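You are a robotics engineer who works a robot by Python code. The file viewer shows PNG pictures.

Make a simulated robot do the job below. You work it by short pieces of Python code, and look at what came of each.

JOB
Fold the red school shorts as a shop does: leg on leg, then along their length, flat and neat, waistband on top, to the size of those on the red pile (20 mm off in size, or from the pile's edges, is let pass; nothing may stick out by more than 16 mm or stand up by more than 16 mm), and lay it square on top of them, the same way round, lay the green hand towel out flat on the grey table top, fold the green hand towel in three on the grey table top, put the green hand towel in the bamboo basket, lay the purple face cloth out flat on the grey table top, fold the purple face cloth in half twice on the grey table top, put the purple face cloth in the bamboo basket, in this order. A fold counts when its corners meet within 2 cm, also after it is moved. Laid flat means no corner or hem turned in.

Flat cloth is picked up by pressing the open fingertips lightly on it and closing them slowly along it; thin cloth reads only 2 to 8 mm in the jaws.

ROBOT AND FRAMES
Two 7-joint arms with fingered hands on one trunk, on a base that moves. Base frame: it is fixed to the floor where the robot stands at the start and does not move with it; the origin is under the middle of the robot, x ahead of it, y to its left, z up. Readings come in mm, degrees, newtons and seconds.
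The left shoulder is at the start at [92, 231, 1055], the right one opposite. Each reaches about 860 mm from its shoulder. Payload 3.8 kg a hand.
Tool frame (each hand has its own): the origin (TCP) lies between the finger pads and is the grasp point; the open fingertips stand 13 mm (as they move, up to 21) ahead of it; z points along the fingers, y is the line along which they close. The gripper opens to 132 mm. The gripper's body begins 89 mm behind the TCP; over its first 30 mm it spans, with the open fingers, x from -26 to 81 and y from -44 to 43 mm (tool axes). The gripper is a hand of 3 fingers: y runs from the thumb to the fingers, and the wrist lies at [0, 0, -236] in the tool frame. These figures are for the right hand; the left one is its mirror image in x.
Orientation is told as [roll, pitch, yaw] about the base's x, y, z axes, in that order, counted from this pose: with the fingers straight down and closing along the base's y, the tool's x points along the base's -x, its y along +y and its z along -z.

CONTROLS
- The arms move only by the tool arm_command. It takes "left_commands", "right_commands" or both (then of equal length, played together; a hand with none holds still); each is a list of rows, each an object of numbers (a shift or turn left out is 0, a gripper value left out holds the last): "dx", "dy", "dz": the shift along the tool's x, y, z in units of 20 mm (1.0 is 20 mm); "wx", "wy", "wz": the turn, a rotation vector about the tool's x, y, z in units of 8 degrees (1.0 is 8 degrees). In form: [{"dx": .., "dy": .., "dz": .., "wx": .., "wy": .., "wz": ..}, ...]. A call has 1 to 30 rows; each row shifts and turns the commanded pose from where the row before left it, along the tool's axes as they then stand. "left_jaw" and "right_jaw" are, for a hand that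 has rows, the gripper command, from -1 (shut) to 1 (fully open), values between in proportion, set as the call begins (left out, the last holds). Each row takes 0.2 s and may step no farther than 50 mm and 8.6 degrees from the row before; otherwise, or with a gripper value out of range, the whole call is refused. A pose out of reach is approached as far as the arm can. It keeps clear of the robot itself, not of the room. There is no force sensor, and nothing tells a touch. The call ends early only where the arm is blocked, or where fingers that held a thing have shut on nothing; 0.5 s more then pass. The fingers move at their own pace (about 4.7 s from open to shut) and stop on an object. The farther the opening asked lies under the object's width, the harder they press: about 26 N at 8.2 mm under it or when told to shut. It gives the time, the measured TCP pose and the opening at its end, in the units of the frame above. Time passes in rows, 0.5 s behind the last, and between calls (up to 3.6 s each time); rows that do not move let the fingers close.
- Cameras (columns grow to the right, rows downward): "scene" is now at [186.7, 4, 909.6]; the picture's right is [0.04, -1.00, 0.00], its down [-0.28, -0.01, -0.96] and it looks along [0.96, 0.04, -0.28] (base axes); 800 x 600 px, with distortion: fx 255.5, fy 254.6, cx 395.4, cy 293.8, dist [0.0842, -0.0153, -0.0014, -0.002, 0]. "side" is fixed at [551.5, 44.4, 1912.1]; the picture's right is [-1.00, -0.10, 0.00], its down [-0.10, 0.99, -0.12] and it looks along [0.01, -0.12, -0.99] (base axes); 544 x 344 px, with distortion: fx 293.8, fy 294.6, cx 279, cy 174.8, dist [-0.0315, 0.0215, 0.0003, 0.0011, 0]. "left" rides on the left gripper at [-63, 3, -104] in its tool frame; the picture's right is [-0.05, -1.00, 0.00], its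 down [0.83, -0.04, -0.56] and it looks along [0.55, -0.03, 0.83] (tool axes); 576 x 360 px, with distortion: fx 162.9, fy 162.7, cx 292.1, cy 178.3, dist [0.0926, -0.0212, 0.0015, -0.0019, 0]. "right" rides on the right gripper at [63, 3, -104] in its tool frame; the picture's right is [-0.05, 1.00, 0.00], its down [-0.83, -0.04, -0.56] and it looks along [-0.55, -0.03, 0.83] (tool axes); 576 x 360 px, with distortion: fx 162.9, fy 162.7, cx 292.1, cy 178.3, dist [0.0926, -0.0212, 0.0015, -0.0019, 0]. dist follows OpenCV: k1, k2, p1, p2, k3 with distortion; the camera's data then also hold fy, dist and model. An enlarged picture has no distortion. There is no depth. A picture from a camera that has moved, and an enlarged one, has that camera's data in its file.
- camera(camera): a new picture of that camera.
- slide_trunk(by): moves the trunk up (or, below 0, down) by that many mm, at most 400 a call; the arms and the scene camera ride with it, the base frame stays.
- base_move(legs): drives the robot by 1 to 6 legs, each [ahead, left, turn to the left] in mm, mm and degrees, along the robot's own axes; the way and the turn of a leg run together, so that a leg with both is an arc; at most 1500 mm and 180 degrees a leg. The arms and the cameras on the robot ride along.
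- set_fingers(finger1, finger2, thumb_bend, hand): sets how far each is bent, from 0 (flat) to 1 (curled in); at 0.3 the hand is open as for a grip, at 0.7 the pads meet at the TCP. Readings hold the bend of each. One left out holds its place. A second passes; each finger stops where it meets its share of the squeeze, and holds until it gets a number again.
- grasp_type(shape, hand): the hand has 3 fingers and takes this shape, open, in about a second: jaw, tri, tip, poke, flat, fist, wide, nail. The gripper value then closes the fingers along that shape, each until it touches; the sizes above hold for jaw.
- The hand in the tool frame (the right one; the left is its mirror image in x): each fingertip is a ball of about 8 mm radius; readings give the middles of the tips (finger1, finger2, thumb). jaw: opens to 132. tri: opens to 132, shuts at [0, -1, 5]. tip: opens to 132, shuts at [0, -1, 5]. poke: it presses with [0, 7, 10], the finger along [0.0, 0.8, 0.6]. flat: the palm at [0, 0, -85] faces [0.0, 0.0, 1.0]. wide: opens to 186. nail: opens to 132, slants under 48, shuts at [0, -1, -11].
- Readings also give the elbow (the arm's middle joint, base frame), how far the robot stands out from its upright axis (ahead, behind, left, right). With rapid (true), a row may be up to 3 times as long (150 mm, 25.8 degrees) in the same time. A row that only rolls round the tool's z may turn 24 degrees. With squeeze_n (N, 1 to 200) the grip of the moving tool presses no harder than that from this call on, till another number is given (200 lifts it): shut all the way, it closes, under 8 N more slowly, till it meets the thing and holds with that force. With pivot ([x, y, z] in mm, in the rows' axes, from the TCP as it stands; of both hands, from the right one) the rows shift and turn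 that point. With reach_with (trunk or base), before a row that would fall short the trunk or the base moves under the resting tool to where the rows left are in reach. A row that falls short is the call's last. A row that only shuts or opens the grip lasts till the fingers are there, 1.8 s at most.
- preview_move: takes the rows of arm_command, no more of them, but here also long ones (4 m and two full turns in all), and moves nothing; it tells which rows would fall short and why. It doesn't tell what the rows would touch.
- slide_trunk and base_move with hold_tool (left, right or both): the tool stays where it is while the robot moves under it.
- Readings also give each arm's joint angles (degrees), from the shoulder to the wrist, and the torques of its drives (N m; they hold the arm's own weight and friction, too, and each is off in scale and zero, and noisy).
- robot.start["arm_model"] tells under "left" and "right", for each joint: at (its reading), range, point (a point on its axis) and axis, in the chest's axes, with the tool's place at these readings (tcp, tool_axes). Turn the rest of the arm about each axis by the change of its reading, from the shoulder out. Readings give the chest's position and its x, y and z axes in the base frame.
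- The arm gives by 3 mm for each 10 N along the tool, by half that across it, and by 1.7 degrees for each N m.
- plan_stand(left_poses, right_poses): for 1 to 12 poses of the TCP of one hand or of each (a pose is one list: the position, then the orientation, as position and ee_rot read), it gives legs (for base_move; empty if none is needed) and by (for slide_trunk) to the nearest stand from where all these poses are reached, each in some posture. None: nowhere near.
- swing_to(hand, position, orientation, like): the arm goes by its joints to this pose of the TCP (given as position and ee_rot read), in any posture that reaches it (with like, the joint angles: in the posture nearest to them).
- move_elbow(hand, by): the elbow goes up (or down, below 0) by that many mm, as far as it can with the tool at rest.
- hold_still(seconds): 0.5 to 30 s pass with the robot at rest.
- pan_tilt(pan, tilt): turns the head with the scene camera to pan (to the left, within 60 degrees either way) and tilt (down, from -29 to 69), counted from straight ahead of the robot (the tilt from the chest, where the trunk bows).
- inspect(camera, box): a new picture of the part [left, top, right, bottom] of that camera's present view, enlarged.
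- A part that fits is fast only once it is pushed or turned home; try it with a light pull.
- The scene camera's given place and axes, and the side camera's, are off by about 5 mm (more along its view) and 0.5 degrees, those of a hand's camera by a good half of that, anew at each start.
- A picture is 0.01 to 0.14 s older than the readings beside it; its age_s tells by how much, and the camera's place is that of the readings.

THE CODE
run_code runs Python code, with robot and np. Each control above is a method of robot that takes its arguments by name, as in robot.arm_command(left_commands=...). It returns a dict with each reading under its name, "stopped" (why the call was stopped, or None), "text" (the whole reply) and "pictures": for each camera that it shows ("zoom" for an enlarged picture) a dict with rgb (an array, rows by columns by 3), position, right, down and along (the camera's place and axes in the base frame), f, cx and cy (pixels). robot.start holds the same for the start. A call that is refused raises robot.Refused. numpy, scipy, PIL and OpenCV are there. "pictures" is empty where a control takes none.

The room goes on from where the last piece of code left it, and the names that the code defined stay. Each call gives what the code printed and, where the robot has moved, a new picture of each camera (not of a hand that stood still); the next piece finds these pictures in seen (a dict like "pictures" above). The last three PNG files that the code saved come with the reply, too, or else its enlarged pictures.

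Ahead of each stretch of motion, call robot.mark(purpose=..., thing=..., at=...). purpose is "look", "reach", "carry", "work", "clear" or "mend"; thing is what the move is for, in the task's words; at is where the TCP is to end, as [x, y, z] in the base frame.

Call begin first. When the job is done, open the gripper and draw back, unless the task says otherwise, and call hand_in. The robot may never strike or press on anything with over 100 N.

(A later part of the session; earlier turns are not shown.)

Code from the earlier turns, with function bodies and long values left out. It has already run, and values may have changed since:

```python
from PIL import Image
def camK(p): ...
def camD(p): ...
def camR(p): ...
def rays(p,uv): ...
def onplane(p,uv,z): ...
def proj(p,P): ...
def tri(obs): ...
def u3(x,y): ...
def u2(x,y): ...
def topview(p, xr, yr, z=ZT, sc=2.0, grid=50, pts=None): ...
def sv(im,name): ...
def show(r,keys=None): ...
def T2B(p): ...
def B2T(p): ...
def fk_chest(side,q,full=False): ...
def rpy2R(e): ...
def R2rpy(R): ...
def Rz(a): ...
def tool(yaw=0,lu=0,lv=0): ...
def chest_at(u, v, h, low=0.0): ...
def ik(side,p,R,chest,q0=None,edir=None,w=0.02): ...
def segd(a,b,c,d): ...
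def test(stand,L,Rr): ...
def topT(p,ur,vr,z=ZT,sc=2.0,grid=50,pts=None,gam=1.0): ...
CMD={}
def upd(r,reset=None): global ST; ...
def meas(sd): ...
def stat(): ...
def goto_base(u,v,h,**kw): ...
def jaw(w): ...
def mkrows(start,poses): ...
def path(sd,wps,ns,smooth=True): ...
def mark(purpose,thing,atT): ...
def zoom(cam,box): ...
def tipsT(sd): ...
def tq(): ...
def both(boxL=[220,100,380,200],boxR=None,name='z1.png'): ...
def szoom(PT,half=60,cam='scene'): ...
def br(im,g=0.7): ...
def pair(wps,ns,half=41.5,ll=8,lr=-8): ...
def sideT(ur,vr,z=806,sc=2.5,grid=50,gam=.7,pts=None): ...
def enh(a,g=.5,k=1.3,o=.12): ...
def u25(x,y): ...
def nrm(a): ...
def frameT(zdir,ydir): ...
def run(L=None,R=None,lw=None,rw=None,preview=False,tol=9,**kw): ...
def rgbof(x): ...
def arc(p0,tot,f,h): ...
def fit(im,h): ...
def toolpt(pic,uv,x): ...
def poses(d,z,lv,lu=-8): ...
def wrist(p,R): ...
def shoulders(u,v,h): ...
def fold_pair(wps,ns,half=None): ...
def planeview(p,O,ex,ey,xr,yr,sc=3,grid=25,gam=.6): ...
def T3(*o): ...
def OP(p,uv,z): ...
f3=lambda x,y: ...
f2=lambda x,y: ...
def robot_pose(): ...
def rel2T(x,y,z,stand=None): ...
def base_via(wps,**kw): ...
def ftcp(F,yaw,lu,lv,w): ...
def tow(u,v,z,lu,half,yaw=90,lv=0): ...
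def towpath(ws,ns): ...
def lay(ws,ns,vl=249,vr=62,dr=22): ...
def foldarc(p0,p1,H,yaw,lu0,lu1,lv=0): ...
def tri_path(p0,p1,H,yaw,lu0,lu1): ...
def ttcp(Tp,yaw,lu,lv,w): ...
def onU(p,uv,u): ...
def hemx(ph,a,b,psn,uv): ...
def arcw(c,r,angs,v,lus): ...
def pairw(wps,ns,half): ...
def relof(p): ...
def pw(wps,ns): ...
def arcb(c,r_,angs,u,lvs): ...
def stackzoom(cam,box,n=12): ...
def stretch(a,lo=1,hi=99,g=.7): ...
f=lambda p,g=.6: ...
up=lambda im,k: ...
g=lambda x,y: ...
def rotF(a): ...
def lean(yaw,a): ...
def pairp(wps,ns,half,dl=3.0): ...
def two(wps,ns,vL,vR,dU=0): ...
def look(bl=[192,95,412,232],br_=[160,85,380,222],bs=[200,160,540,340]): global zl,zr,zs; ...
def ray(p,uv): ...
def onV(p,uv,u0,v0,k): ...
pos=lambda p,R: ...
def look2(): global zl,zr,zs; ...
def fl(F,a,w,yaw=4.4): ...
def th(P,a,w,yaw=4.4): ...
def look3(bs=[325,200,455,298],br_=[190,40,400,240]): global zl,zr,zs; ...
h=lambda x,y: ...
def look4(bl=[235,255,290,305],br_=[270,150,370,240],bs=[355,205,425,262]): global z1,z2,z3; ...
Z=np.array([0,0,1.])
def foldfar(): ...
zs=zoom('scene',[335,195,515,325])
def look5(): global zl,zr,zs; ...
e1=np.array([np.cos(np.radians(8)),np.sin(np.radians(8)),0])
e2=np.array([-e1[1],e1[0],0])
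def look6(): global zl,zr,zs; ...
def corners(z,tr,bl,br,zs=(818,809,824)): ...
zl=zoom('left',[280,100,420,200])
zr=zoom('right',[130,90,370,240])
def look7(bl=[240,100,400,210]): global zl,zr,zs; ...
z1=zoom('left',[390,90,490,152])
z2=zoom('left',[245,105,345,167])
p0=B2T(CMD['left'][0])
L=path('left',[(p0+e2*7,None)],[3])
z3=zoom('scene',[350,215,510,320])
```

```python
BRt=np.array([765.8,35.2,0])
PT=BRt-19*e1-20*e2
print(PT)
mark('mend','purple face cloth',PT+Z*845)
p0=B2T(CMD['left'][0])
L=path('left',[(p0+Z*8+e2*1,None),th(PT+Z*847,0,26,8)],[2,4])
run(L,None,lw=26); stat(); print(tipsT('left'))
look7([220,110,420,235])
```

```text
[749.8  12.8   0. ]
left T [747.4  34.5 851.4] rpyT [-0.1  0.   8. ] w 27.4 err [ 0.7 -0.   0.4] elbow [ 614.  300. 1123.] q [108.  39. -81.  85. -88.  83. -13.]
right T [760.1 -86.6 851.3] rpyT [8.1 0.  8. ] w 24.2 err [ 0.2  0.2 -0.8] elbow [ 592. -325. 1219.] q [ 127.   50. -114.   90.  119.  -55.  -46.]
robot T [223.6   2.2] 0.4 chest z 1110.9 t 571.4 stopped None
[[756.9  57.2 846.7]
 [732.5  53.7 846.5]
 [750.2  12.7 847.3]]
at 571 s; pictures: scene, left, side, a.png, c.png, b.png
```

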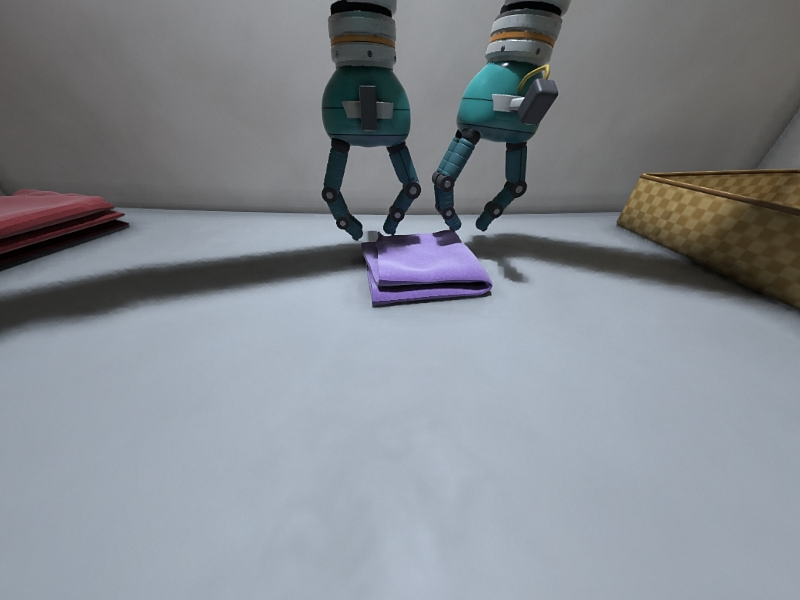

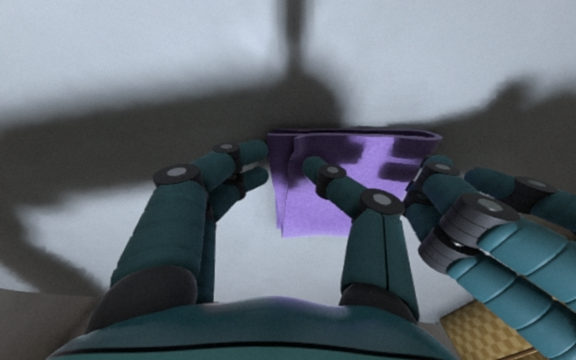

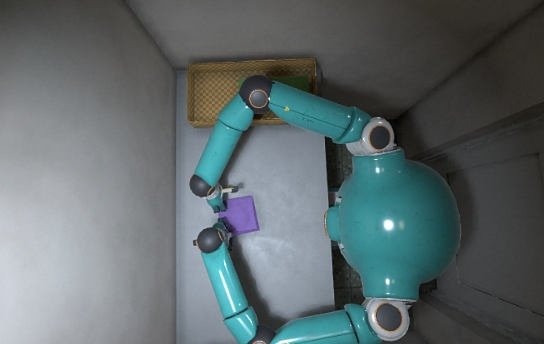

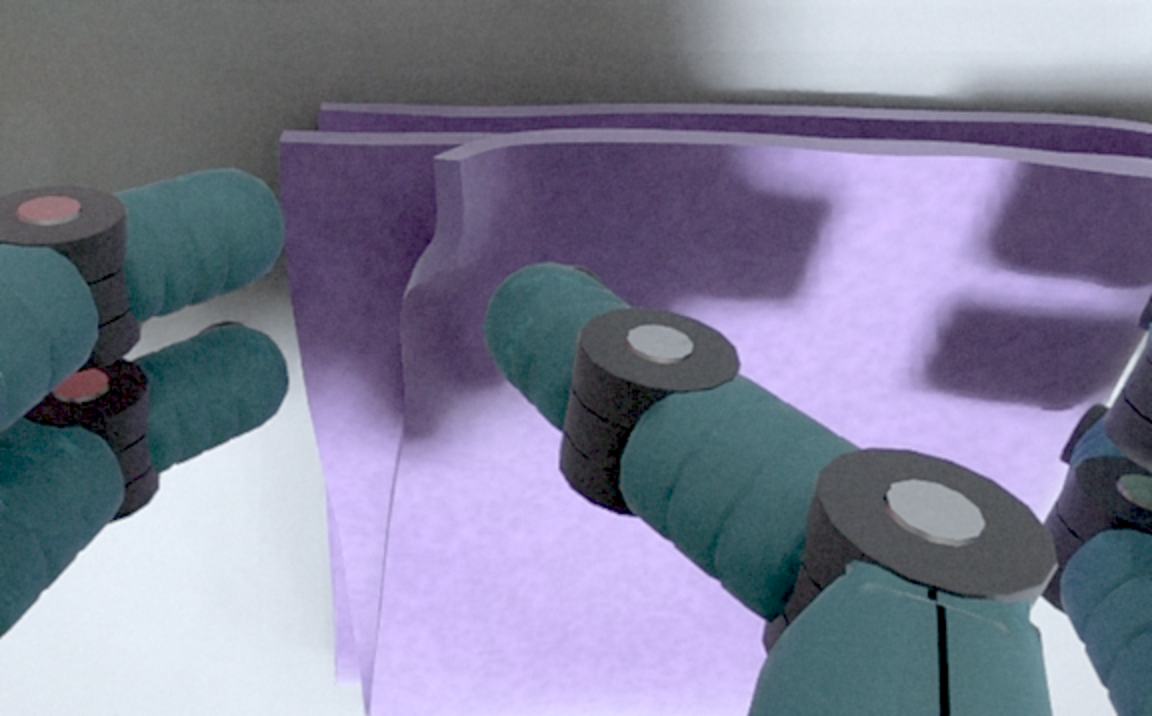

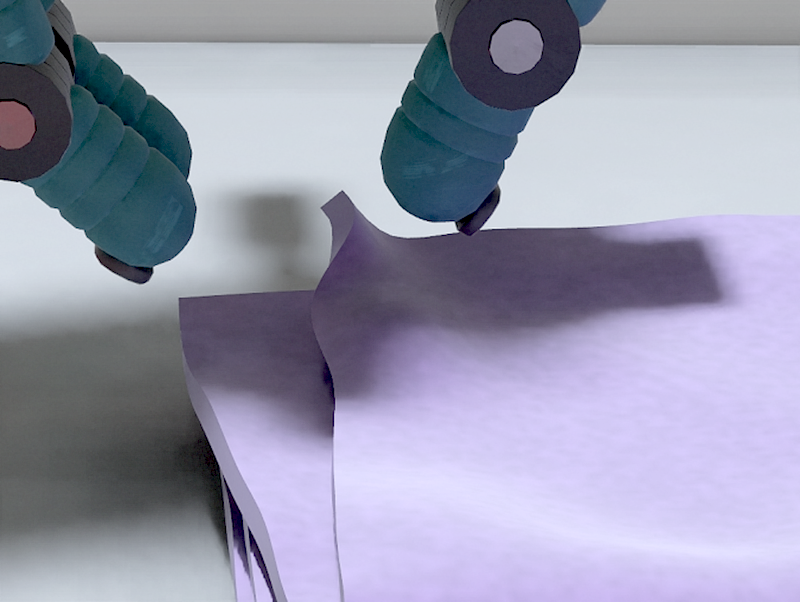

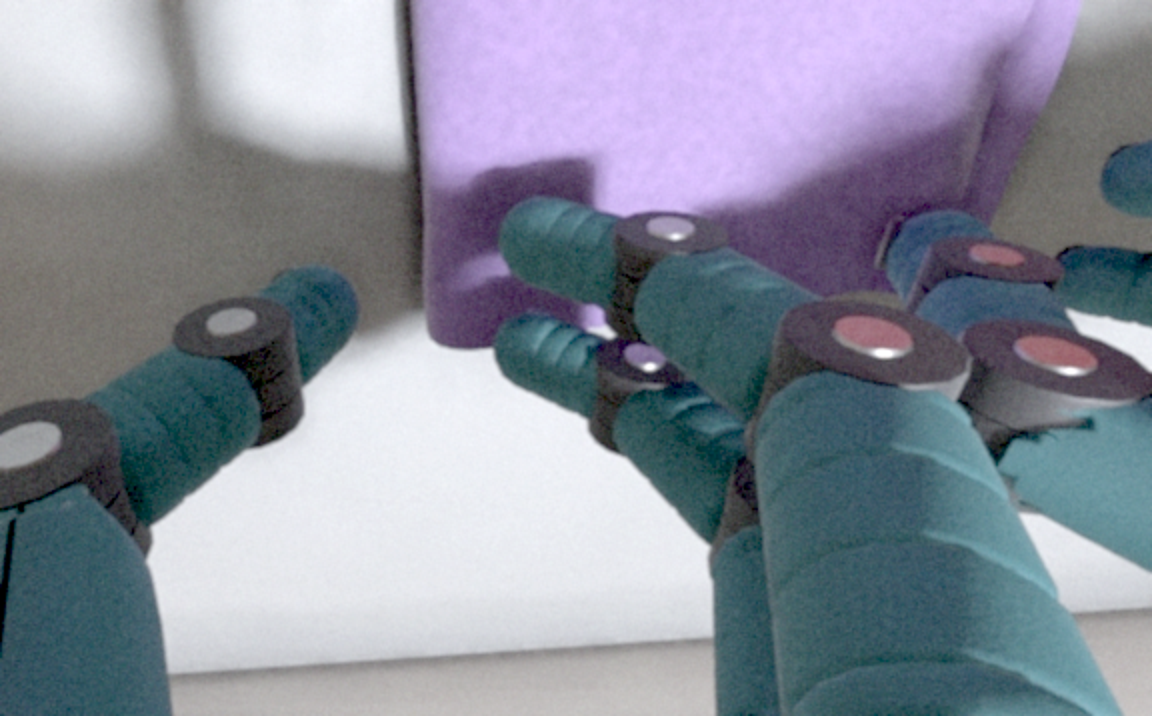

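```python
try:
    print('TR',T3(zl,h(282,137),zs,(179,298)))
    print('BR',T3(zl,h(448,156),zs,(333,200)))
    print('hem bulge',T3(zl,h(404,300),zs,(313,305)))
    print('hem low',T3(zl,h(404,420),zs,(334,400)))
except Exception as e: print(e)
print(tipsT('left'))
for t in tipsT('left'): print(proj(zs,t), proj(zl,t))
```

```text
too many values to unpack (expected 2)
[[756.9  57.2 846.7]
 [732.5  53.7 846.5]
 [750.2  12.7 847.3]]
[[891.4 101.7]] [[518.2 184.5]]
[[914.6 161.3]] [[473.5 251.9]]
[[1207.3  127.1]] [[628.6 244.8]]
at 571 s; pictures: none, as the robot has not moved
```

```python
print('TR',T3((zl,h(282,137)),(zs,(179,298))))
print('BR',T3((zl,h(448,156)),(zs,(333,200))))
print('hem bulge',T3((zl,h(404,300)),(zs,(313,305))))
print('hem low',T3((zl,h(404,420)),(zs,(334,400))))
for t in tipsT('left'): print(t, proj(zs,T2B(t)), proj(zl,T2B(t))*2)
# finger1 tip centre as seen
print('f1',T3((zl,h(238,216)),(zs,(153,165))))
print('f2',T3((zl,h(245,372)),(zs,(152,222))))
print('th',T3((zl,h(532,312)),(zs,(425,178))))
```

```text
TR (array([759.,  59., 815.]), [0.2, 0.2])
BR (array([765.,  35., 829.]), [0.1, 0.1])
hem bulge (array([739.,  36., 823.]), [0.1, 0.1])
hem low (array([713.,  31., 819.]), [0.1, 0.1])
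[756.9  57.2 846.7] [[170.  101.3]] [[261.5 237.3]]
[732.5  53.7 846.5] [[173.6 160.3]] [[269.4 399.3]]
[750.2  12.7 847.3] [[472.  112.5]] [[589.1 343. ]]
f1 (array([755.,  61., 838.]), [0.6, 0.6])
f2 (array([731.,  58., 838.]), [0.6, 0.6])
th (array([749.,  19., 838.]), [0.2, 0.2])
at 571 s; pictures: none, as the robot has not moved
```

```python
def E(a,b,z): return a*e1+b*e2+z*Z
tp=tipsT('left'); Fm=(tp[0]+tp[1])/2; print(Fm@e1,Fm@e2)
A1=Fm@e1+2.5
mark('mend','purple face cloth',E(A1,-74,836))
L=path('left',[fl(E(A1,-53,831.5),-10,27,8)],[4])
run(L,None); stat(); print(tipsT('left'))
look7([220,95,420,220])
```

```text
745.1588075973552 -48.73819106684978
left T [751.7  31.2 841.1] rpyT [-10.1  -0.1   8. ] w 27.4 err [ 1.1 -0.3  0.9] elbow [ 604.  334. 1106.] q [104.  44. -78.  89. -89.  74. -15.]
right T [760.1 -86.7 851.3] rpyT [8.1 0.  8. ] w 24.2 err [ 0.2  0.1 -0.8] elbow [ 592. -325. 1219.] q [ 127.   50. -114.   90.  119.  -55.  -46.]
robot T [223.6   2.2] 0.4 chest z 1110.9 t 572.8 stopped None
[[761.4  52.7 832.8]
 [736.9  49.2 832.6]
 [754.6   9.  840.9]]
at 573 s; pictures: scene, left, side, a.png, c.png, b.png
```

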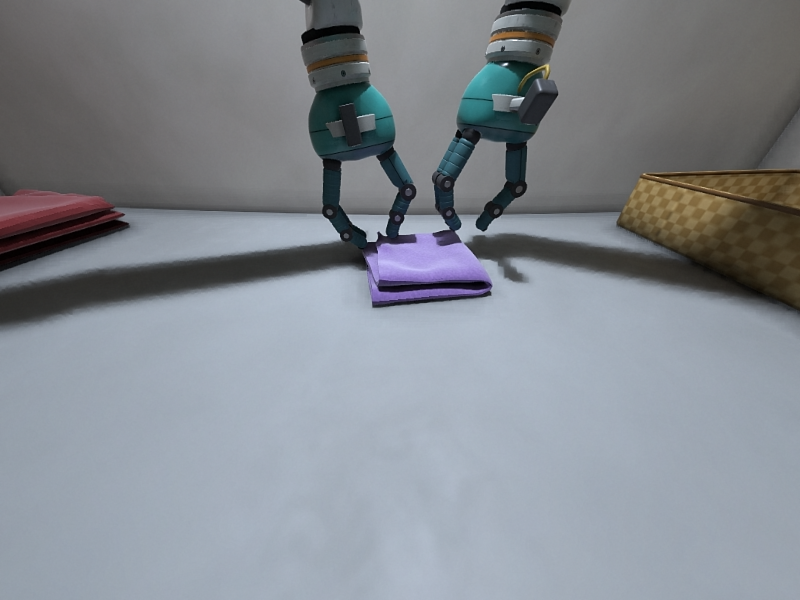

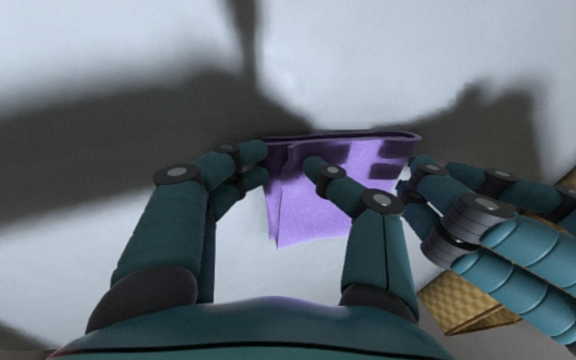

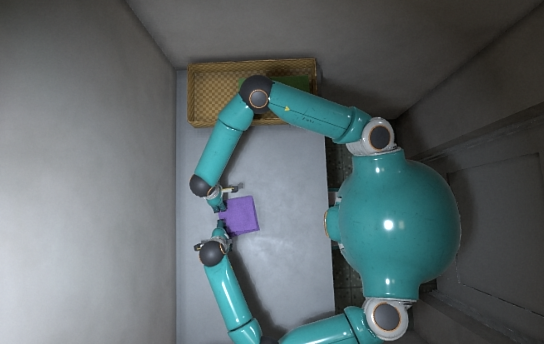

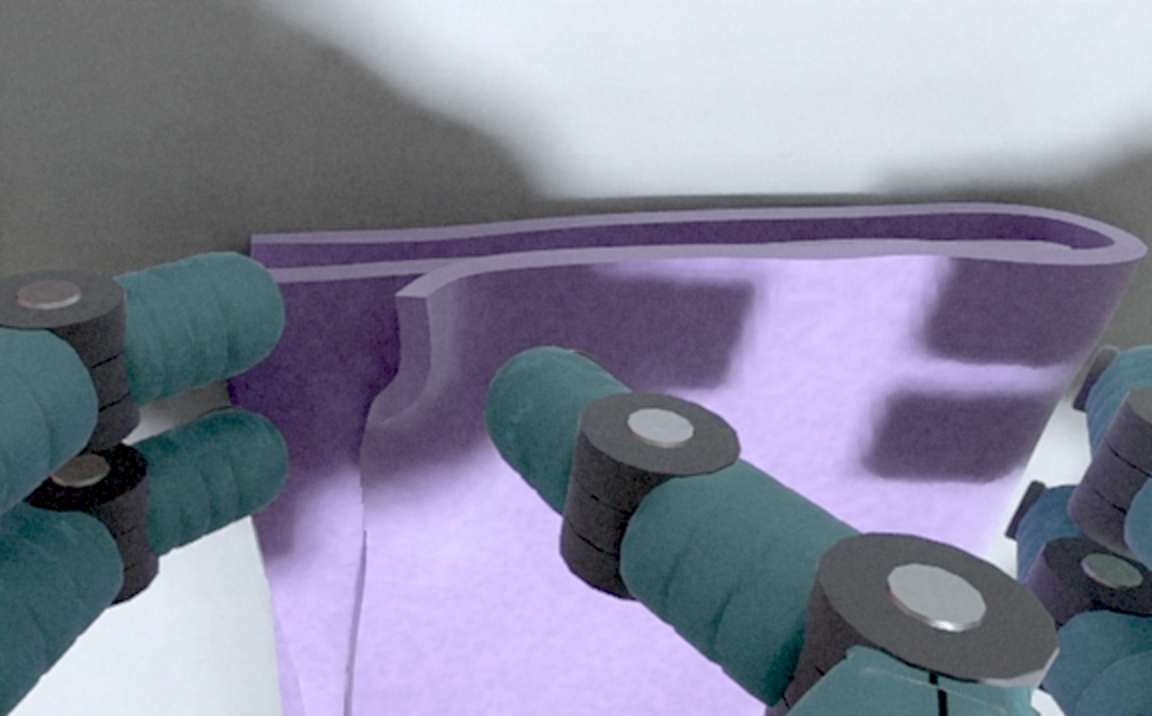

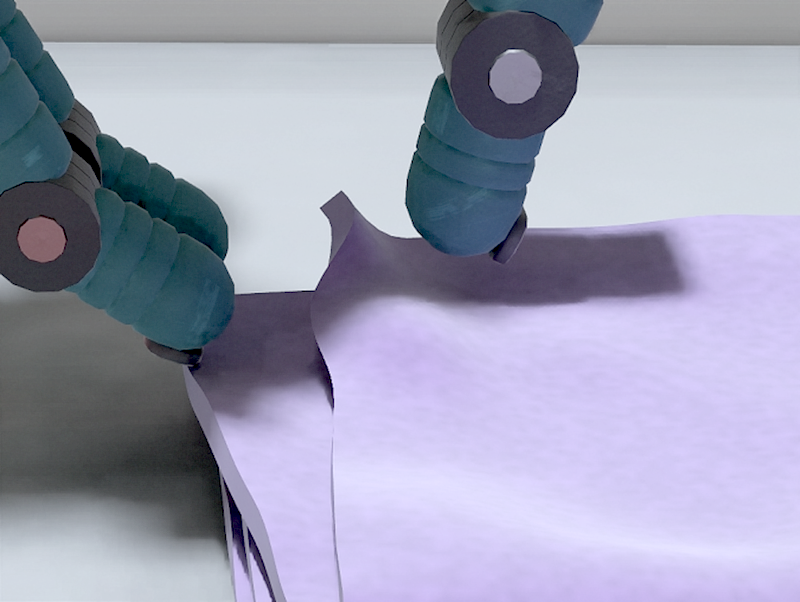

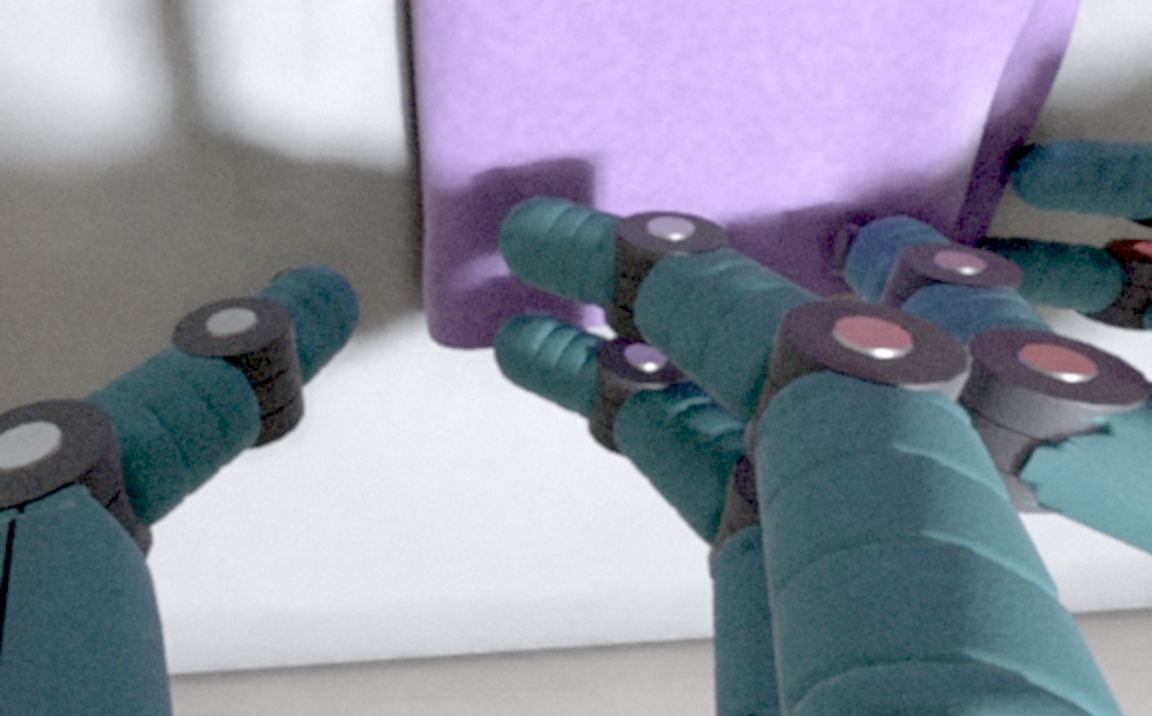

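```python
L=path('left',[fl(E(A1,-76,831.5),-10,2,8),fl(E(A1,-76,831.5),-10,2,8)],[5,3],smooth=False)
run(L,None,lw=0); stat(); print(tipsT('left'))
look7([220,95,420,220])
```

```text
left T [752.8  20.9 838. ] rpyT [-10.   0.   8.] w 0.0 err [0.8 0.1 0. ] elbow [ 608.  324. 1104.] q [104.  42. -78.  88. -89.  74. -15.]
right T [760.1 -86.7 851.2] rpyT [8.1 0.  8. ] w 24.2 err [ 0.2  0.1 -0.9] elbow [ 592. -325. 1219.] q [ 127.   50. -114.   90.  119.  -55.  -46.]
robot T [223.6   2.2] 0.4 chest z 1110.9 t 574.5 stopped None
[[763.8  26.4 831.2]
 [740.4  23.  832.4]
 [753.8  12.2 834.8]]
at 575 s; pictures: scene, left, side, a.png, c.png, b.png
```

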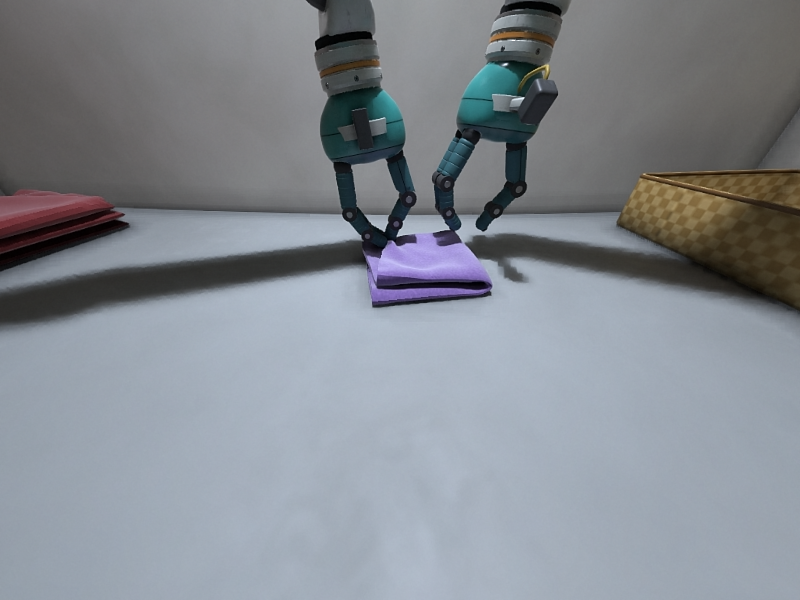

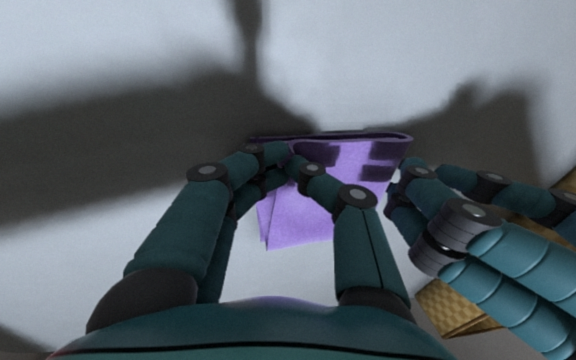

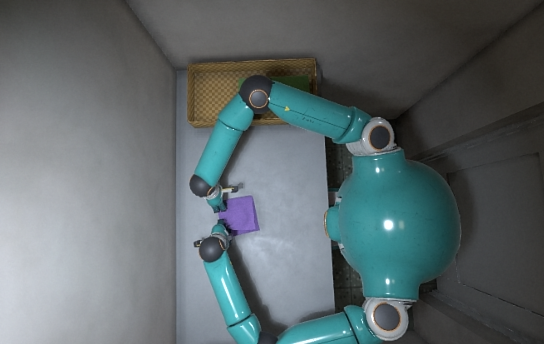

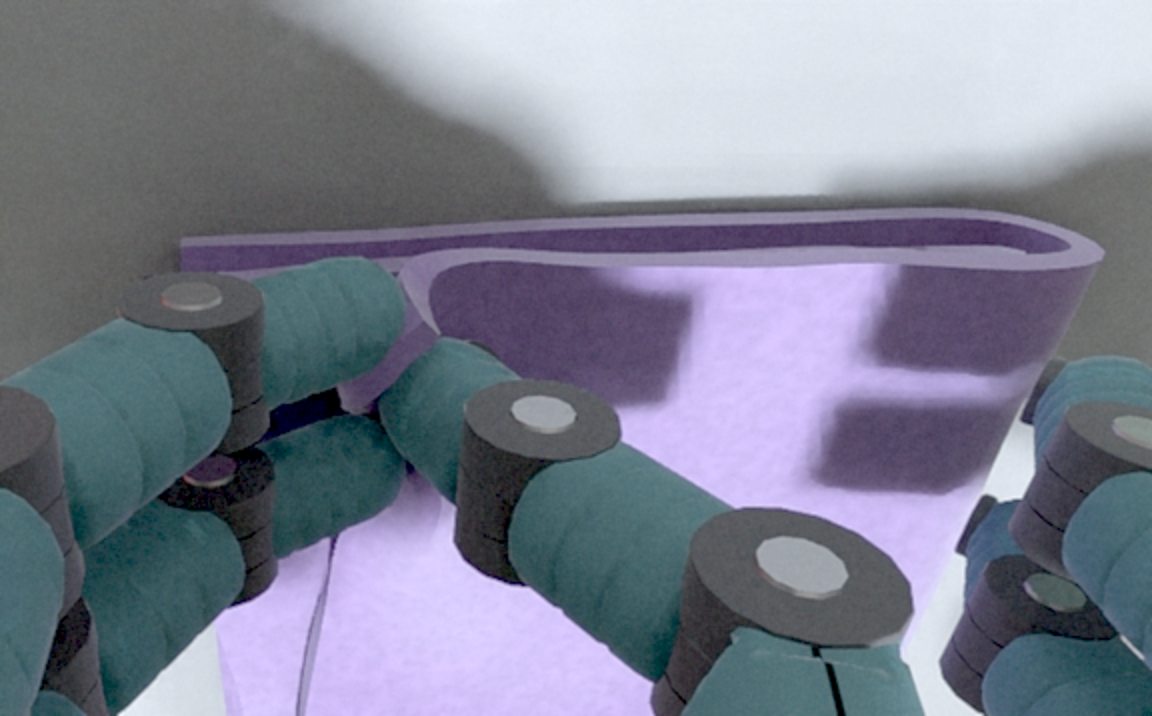

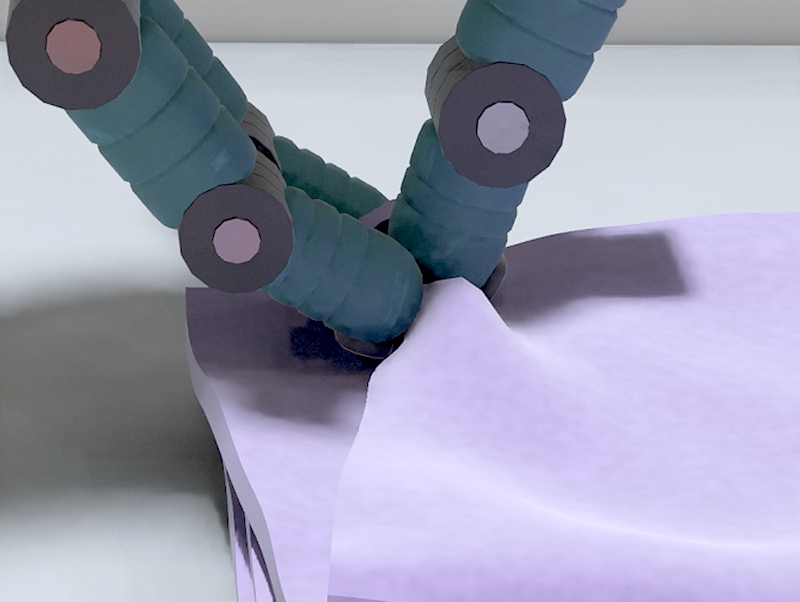

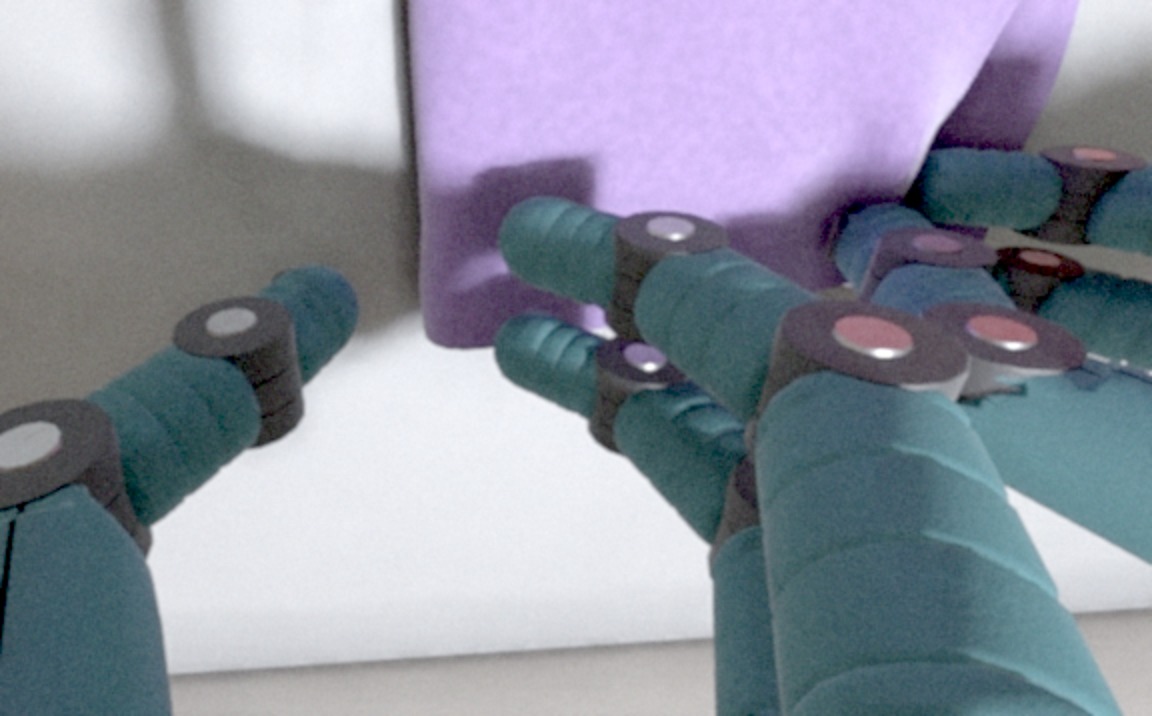

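```python
p0=B2T(CMD['left'][0])
z0=zl
mark('mend','purple face cloth',p0+e2*11+Z*4-e1*1.5)
L=path('left',[(p0+Z*4+e2*3,None),(p0+Z*4+e2*11-e1*1.5,None)],[2,3])
run(L,None); stat(); print(tipsT('left'))
look7([220,95,420,220])
def ee(P): P=np.array(P); return np.array([P@e1,P@e2,P[2]]).round(1)
print('before: BL',ee(OP(z0,h(181,241),803)[0]),'nose',ee(OP(z0,h(1104,256),812)[0]),'inner nose',ee(OP(z0,h(1028,252),812)[0]))
```

```text
left T [749.8  31.8 842.2] rpyT [-10.1  -0.1   8. ] w 0.0 err [0.8 0.2 0.2] elbow [ 605.  335. 1107.] q [104.  44. -77.  90. -89.  74. -15.]
right T [760.1 -86.7 851.3] rpyT [8.1 0.  8. ] w 24.2 err [ 0.2  0.1 -0.8] elbow [ 592. -325. 1219.] q [ 127.   50. -114.   90.  119.  -55.  -46.]
robot T [223.6   2.2] 0.4 chest z 1110.9 t 575.9 stopped None
[[760.8  37.2 835.4]
 [737.2  33.1 836.3]
 [750.7  23.  839. ]]
before: BL [761.8 -53.7 803. ] nose [ 761.  -202.3  812. ] inner nose [ 761.8 -187.4  812. ]
at 576 s; pictures: scene, left, side, a.png, c.png, b.png
```

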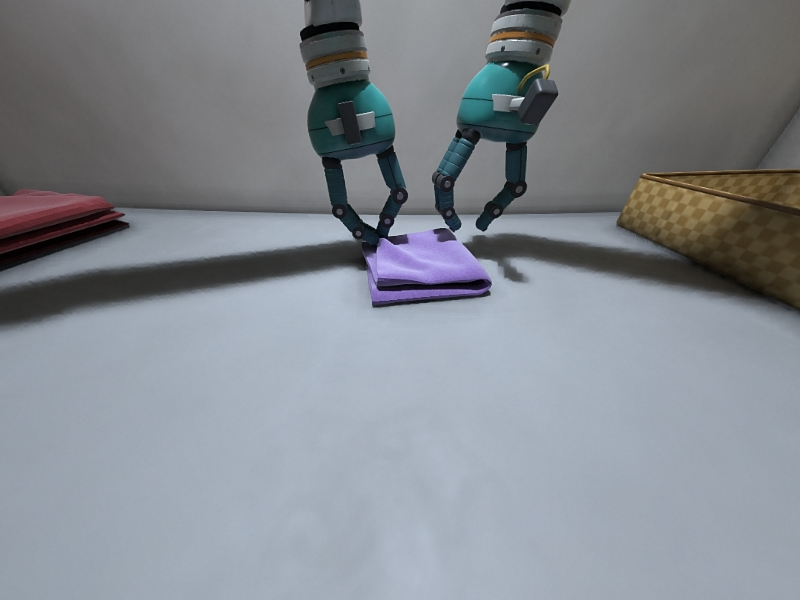

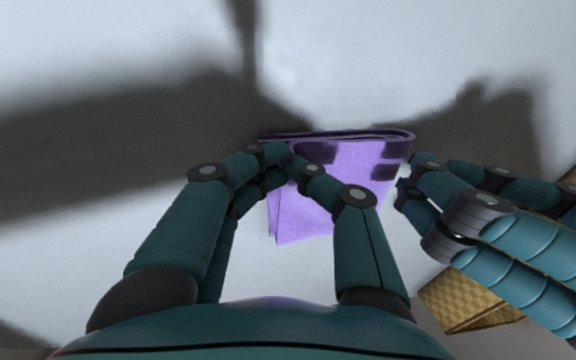

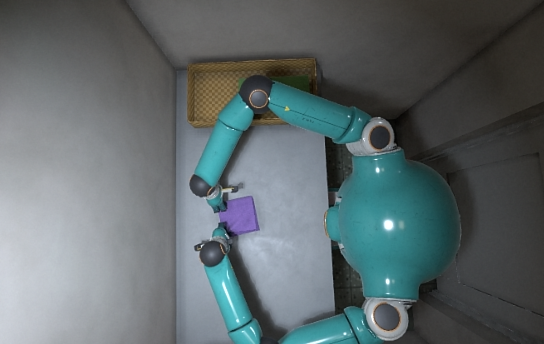

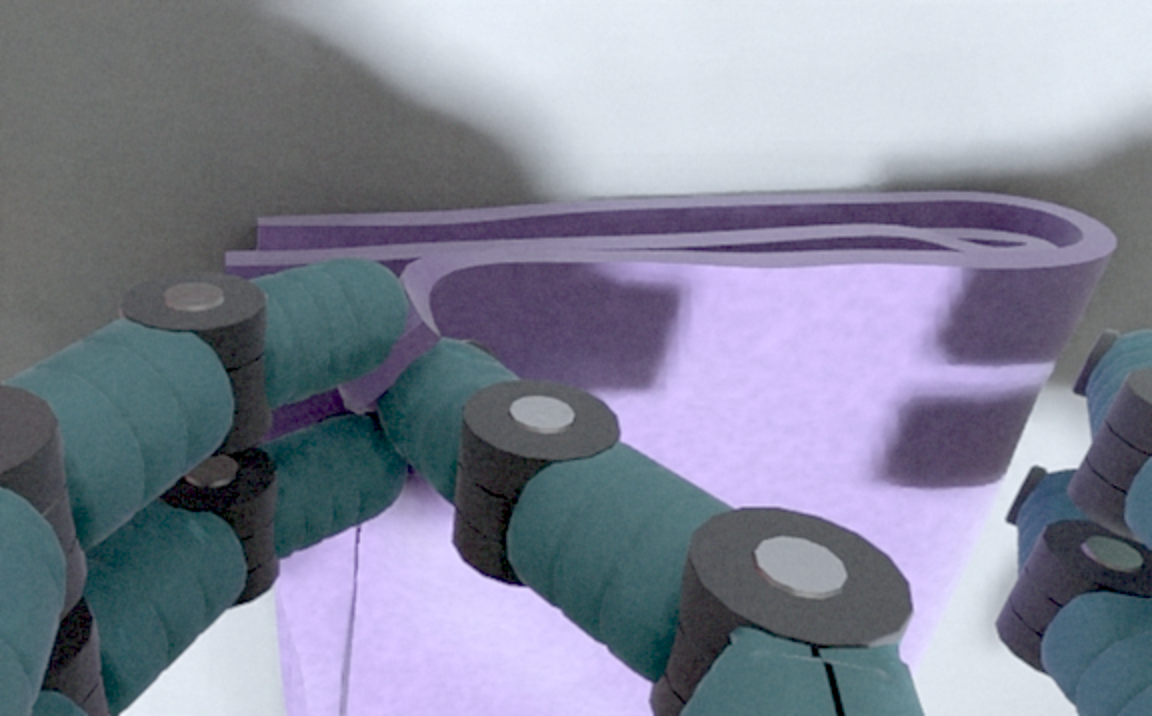

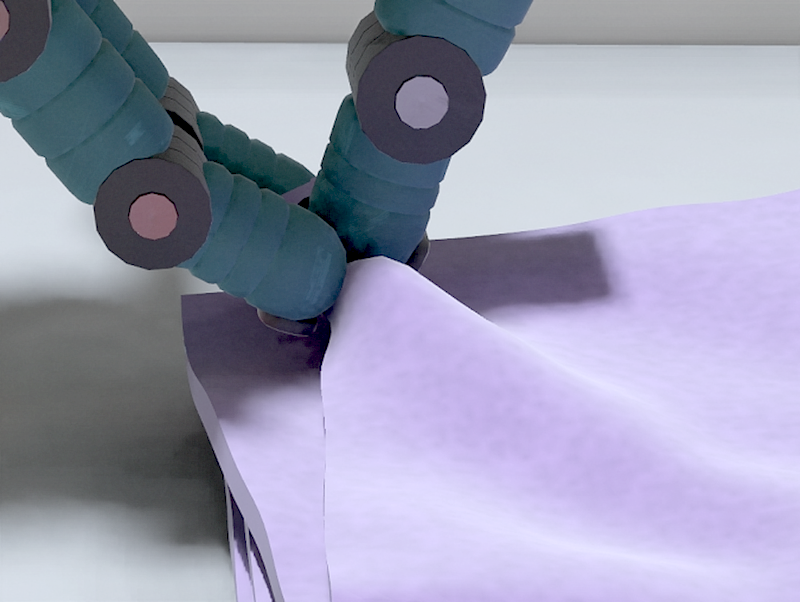

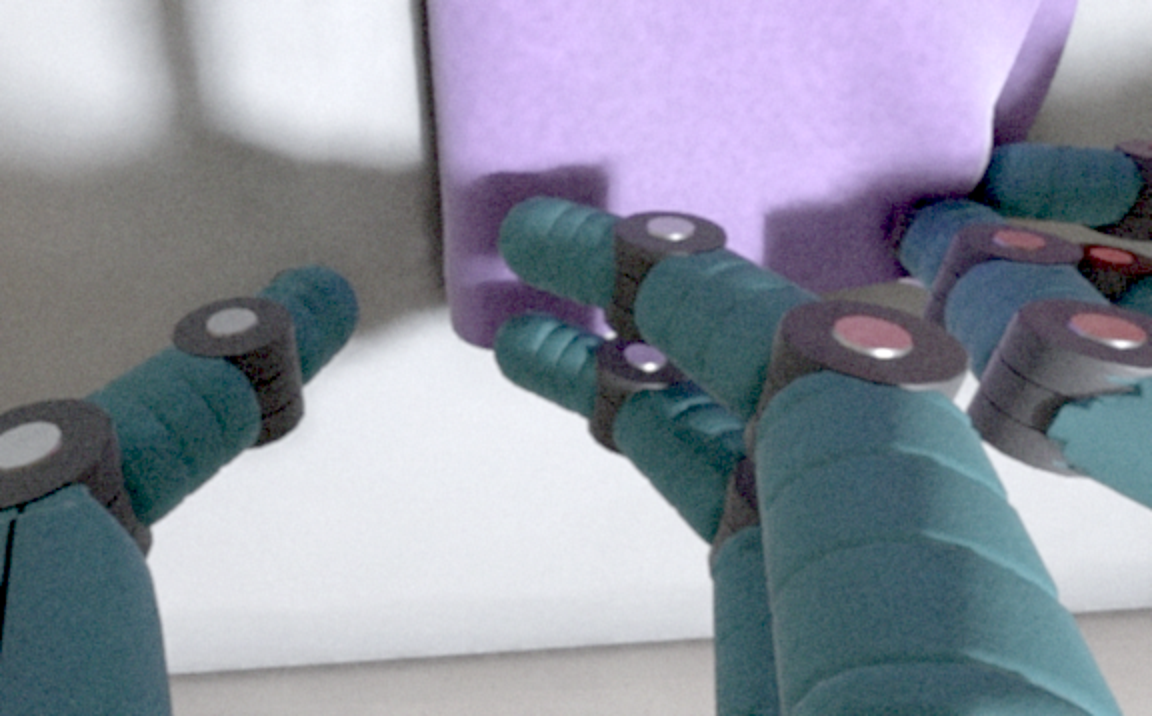

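```python
print('BL',ee(OP(zl,h(258,221),803)[0]),'TR',ee(OP(zl,h(226,258),815)[0]))
for z in (812,818,824): print(z,'nose',ee(OP(zl,h(1117,242),z)[0]),'inner',ee(OP(zl,h(1055,246),z)[0]))
z3=zoom('scene',[350,205,510,320]); sv(f(z3,.5),'c.png')
z1=zoom('left',[350,110,430,160]); sv(np.array(Image.fromarray(f(z1,.5)).resize((1152,716),Image.BICUBIC)),'a.png')
print(z3['rgb'].shape)
print('right tips',[ee(t) for t in tipsT('right')])
```

```text
BL [761.7 -53.5 803. ] TR [760.4 -48.6 815. ]
812 nose [ 760.  -197.2  812. ] inner [ 759.4 -185.3  812. ]
818 nose [ 762.2 -190.6  818. ] inner [ 761.7 -179.2  818. ]
824 nose [ 764.5 -184.1  824. ] inner [ 763.9 -173.2  824. ]
(602, 800, 3)
right tips [array([ 728.3, -169.9,  848.8]), array([ 753.3, -170.5,  849.7]), array([ 740.2, -211.7,  844.1])]
at 576 s; pictures: c.png, a.png
```

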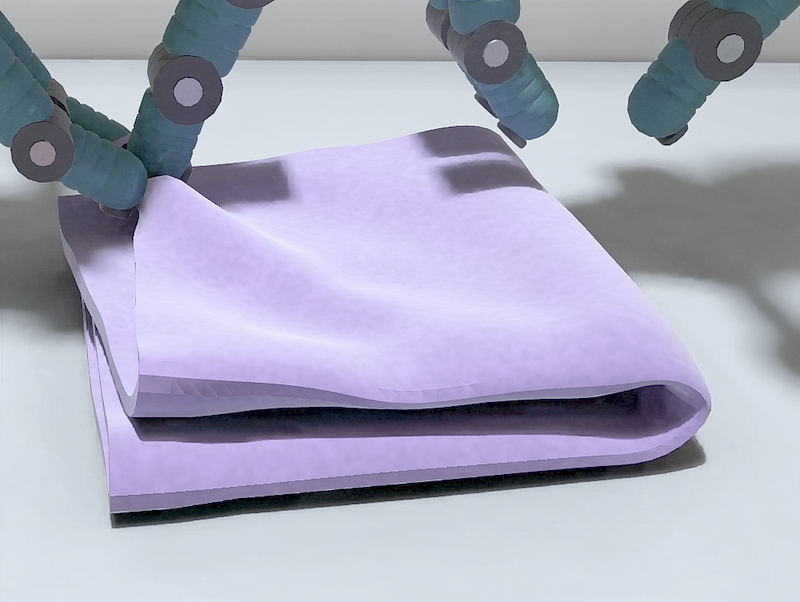

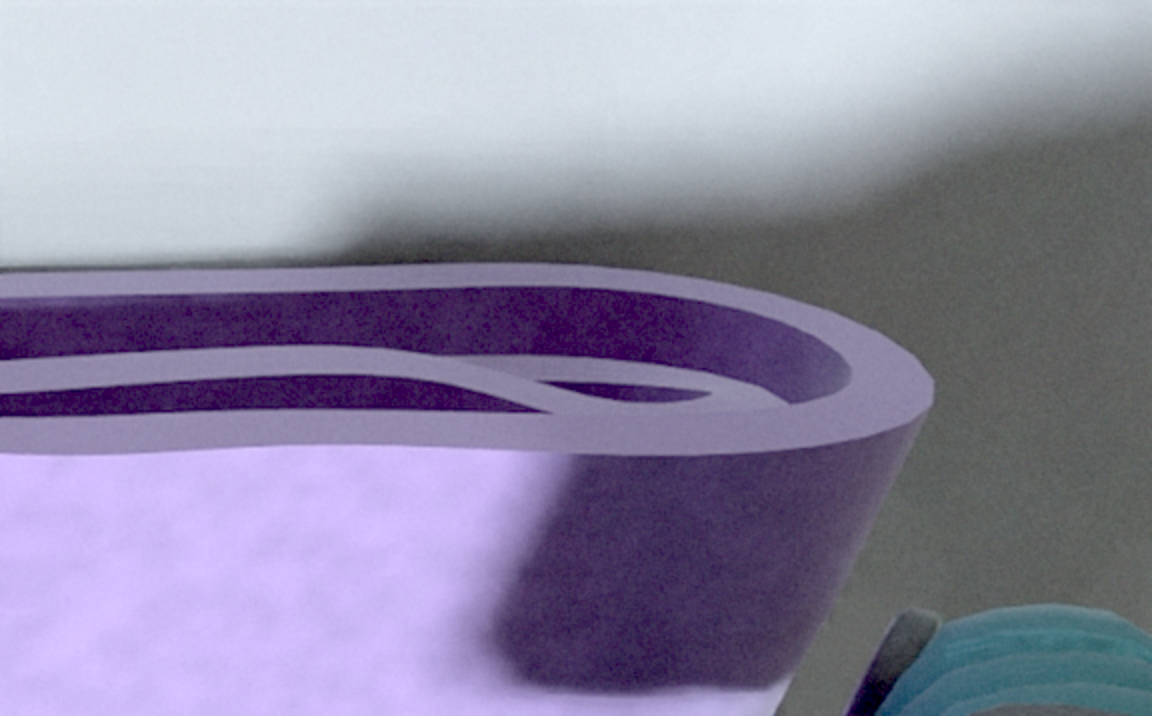

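```python
for z in (812,818,824,830): print(z,'nose R',ee(OP(zr,h(453,325),z)[0]),ee(OP(zr,h(438,100),z)[0]),'far end',ee(OP(zr,h(485,345),z)[0]))
for t in tipsT('right'): print(ee(t),'left cam px',proj(zl,T2B(t))*2,'scene',proj(z3,T2B(t)),'right',proj(zr,T2B(t))*2)
print(T3((zl,h(1117,242)),(z3,(512,150))))
print('near finger',T3((zl,h(1052,512)),(z3,(530,110))), T3((zr,h(545,238)),(z3,(530,110))))
```

```text
812 nose R [ 767.2 -174.5  812. ] [ 711.4 -177.2  812. ] far end [ 774.5 -165.9  812. ]
818 nose R [ 763.4 -175.7  818. ] [ 710.  -178.2  818. ] far end [ 770.5 -167.5  818. ]
824 nose R [ 759.7 -176.9  824. ] [ 708.5 -179.4  824. ] far end [ 766.4 -169.1  824. ]
830 nose R [ 755.9 -178.1  830. ] [ 707.2 -180.5  830. ] far end [ 762.4 -170.7  830. ]
[ 728.3 -169.9  848.8] left cam px [[1054.3  531.4]] scene [[519.   98.9]] right [[518.  241.6]]
[ 753.3 -170.5  849.7] left cam px [[1139.2  388.6]] scene [[493.   66.3]] right [[510.4 359.5]]
[ 740.2 -211.7  844.1] left cam px [[1296.3  435.4]] scene [[650.  95.]] right [[293.7 312.7]]
(array([782., -76., 822.]), [1.5, 1.5])
near finger (array([746., -70., 845.]), [0.6, 0.6]) (array([742., -66., 849.]), [3.8, 3.8])
at 576 s; pictures: none, as the robot has not moved
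```

```python
tp=tipsT('right'); Fr=(tp[0]+tp[1])/2; print(ee(Fr))
a1=Fr@e1+1
mark('work','purple face cloth',E(a1,-191,820))
R=path('right',[fl(E(a1,-170.5,832),8,24,8),fl(E(a1,-170.5,819),8,24,8),fl(E(a1,-170.5,819),8,24,8)],[3,4,2],smooth=False)
run(None,R); stat(); print([ee(t) for t in tipsT('right')])
look7([220,95,440,232])
z3=zoom('scene',[350,205,510,320]); sv(f(z3,.5),'c.png')
```

```text
[ 740.8 -170.2  849.3]
left T [749.6  31.6 841.9] rpyT [-10.   0.   8.] w 0.0 err [ 0.5  0.  -0.1] elbow [ 605.  335. 1106.] q [104.  44. -77.  90. -89.  74. -15.]
right T [761.5 -84.5 822.9] rpyT [ 8.4 -0.2  8. ] w 25.4 err [0.4 1.4 1.7] elbow [ 599. -318. 1204.] q [ 124.   48. -116.   89.  118.  -52.  -46.]
robot T [223.6   2.2] 0.4 chest z 1110.0 t 577.9 stopped None
[array([ 730.4, -169.3,  821.3]), array([ 754.2, -169.8,  821.1]), array([ 741.9, -209.6,  815.6])]
at 578 s; pictures: scene, right, side, a.png, b.png, c.png
```

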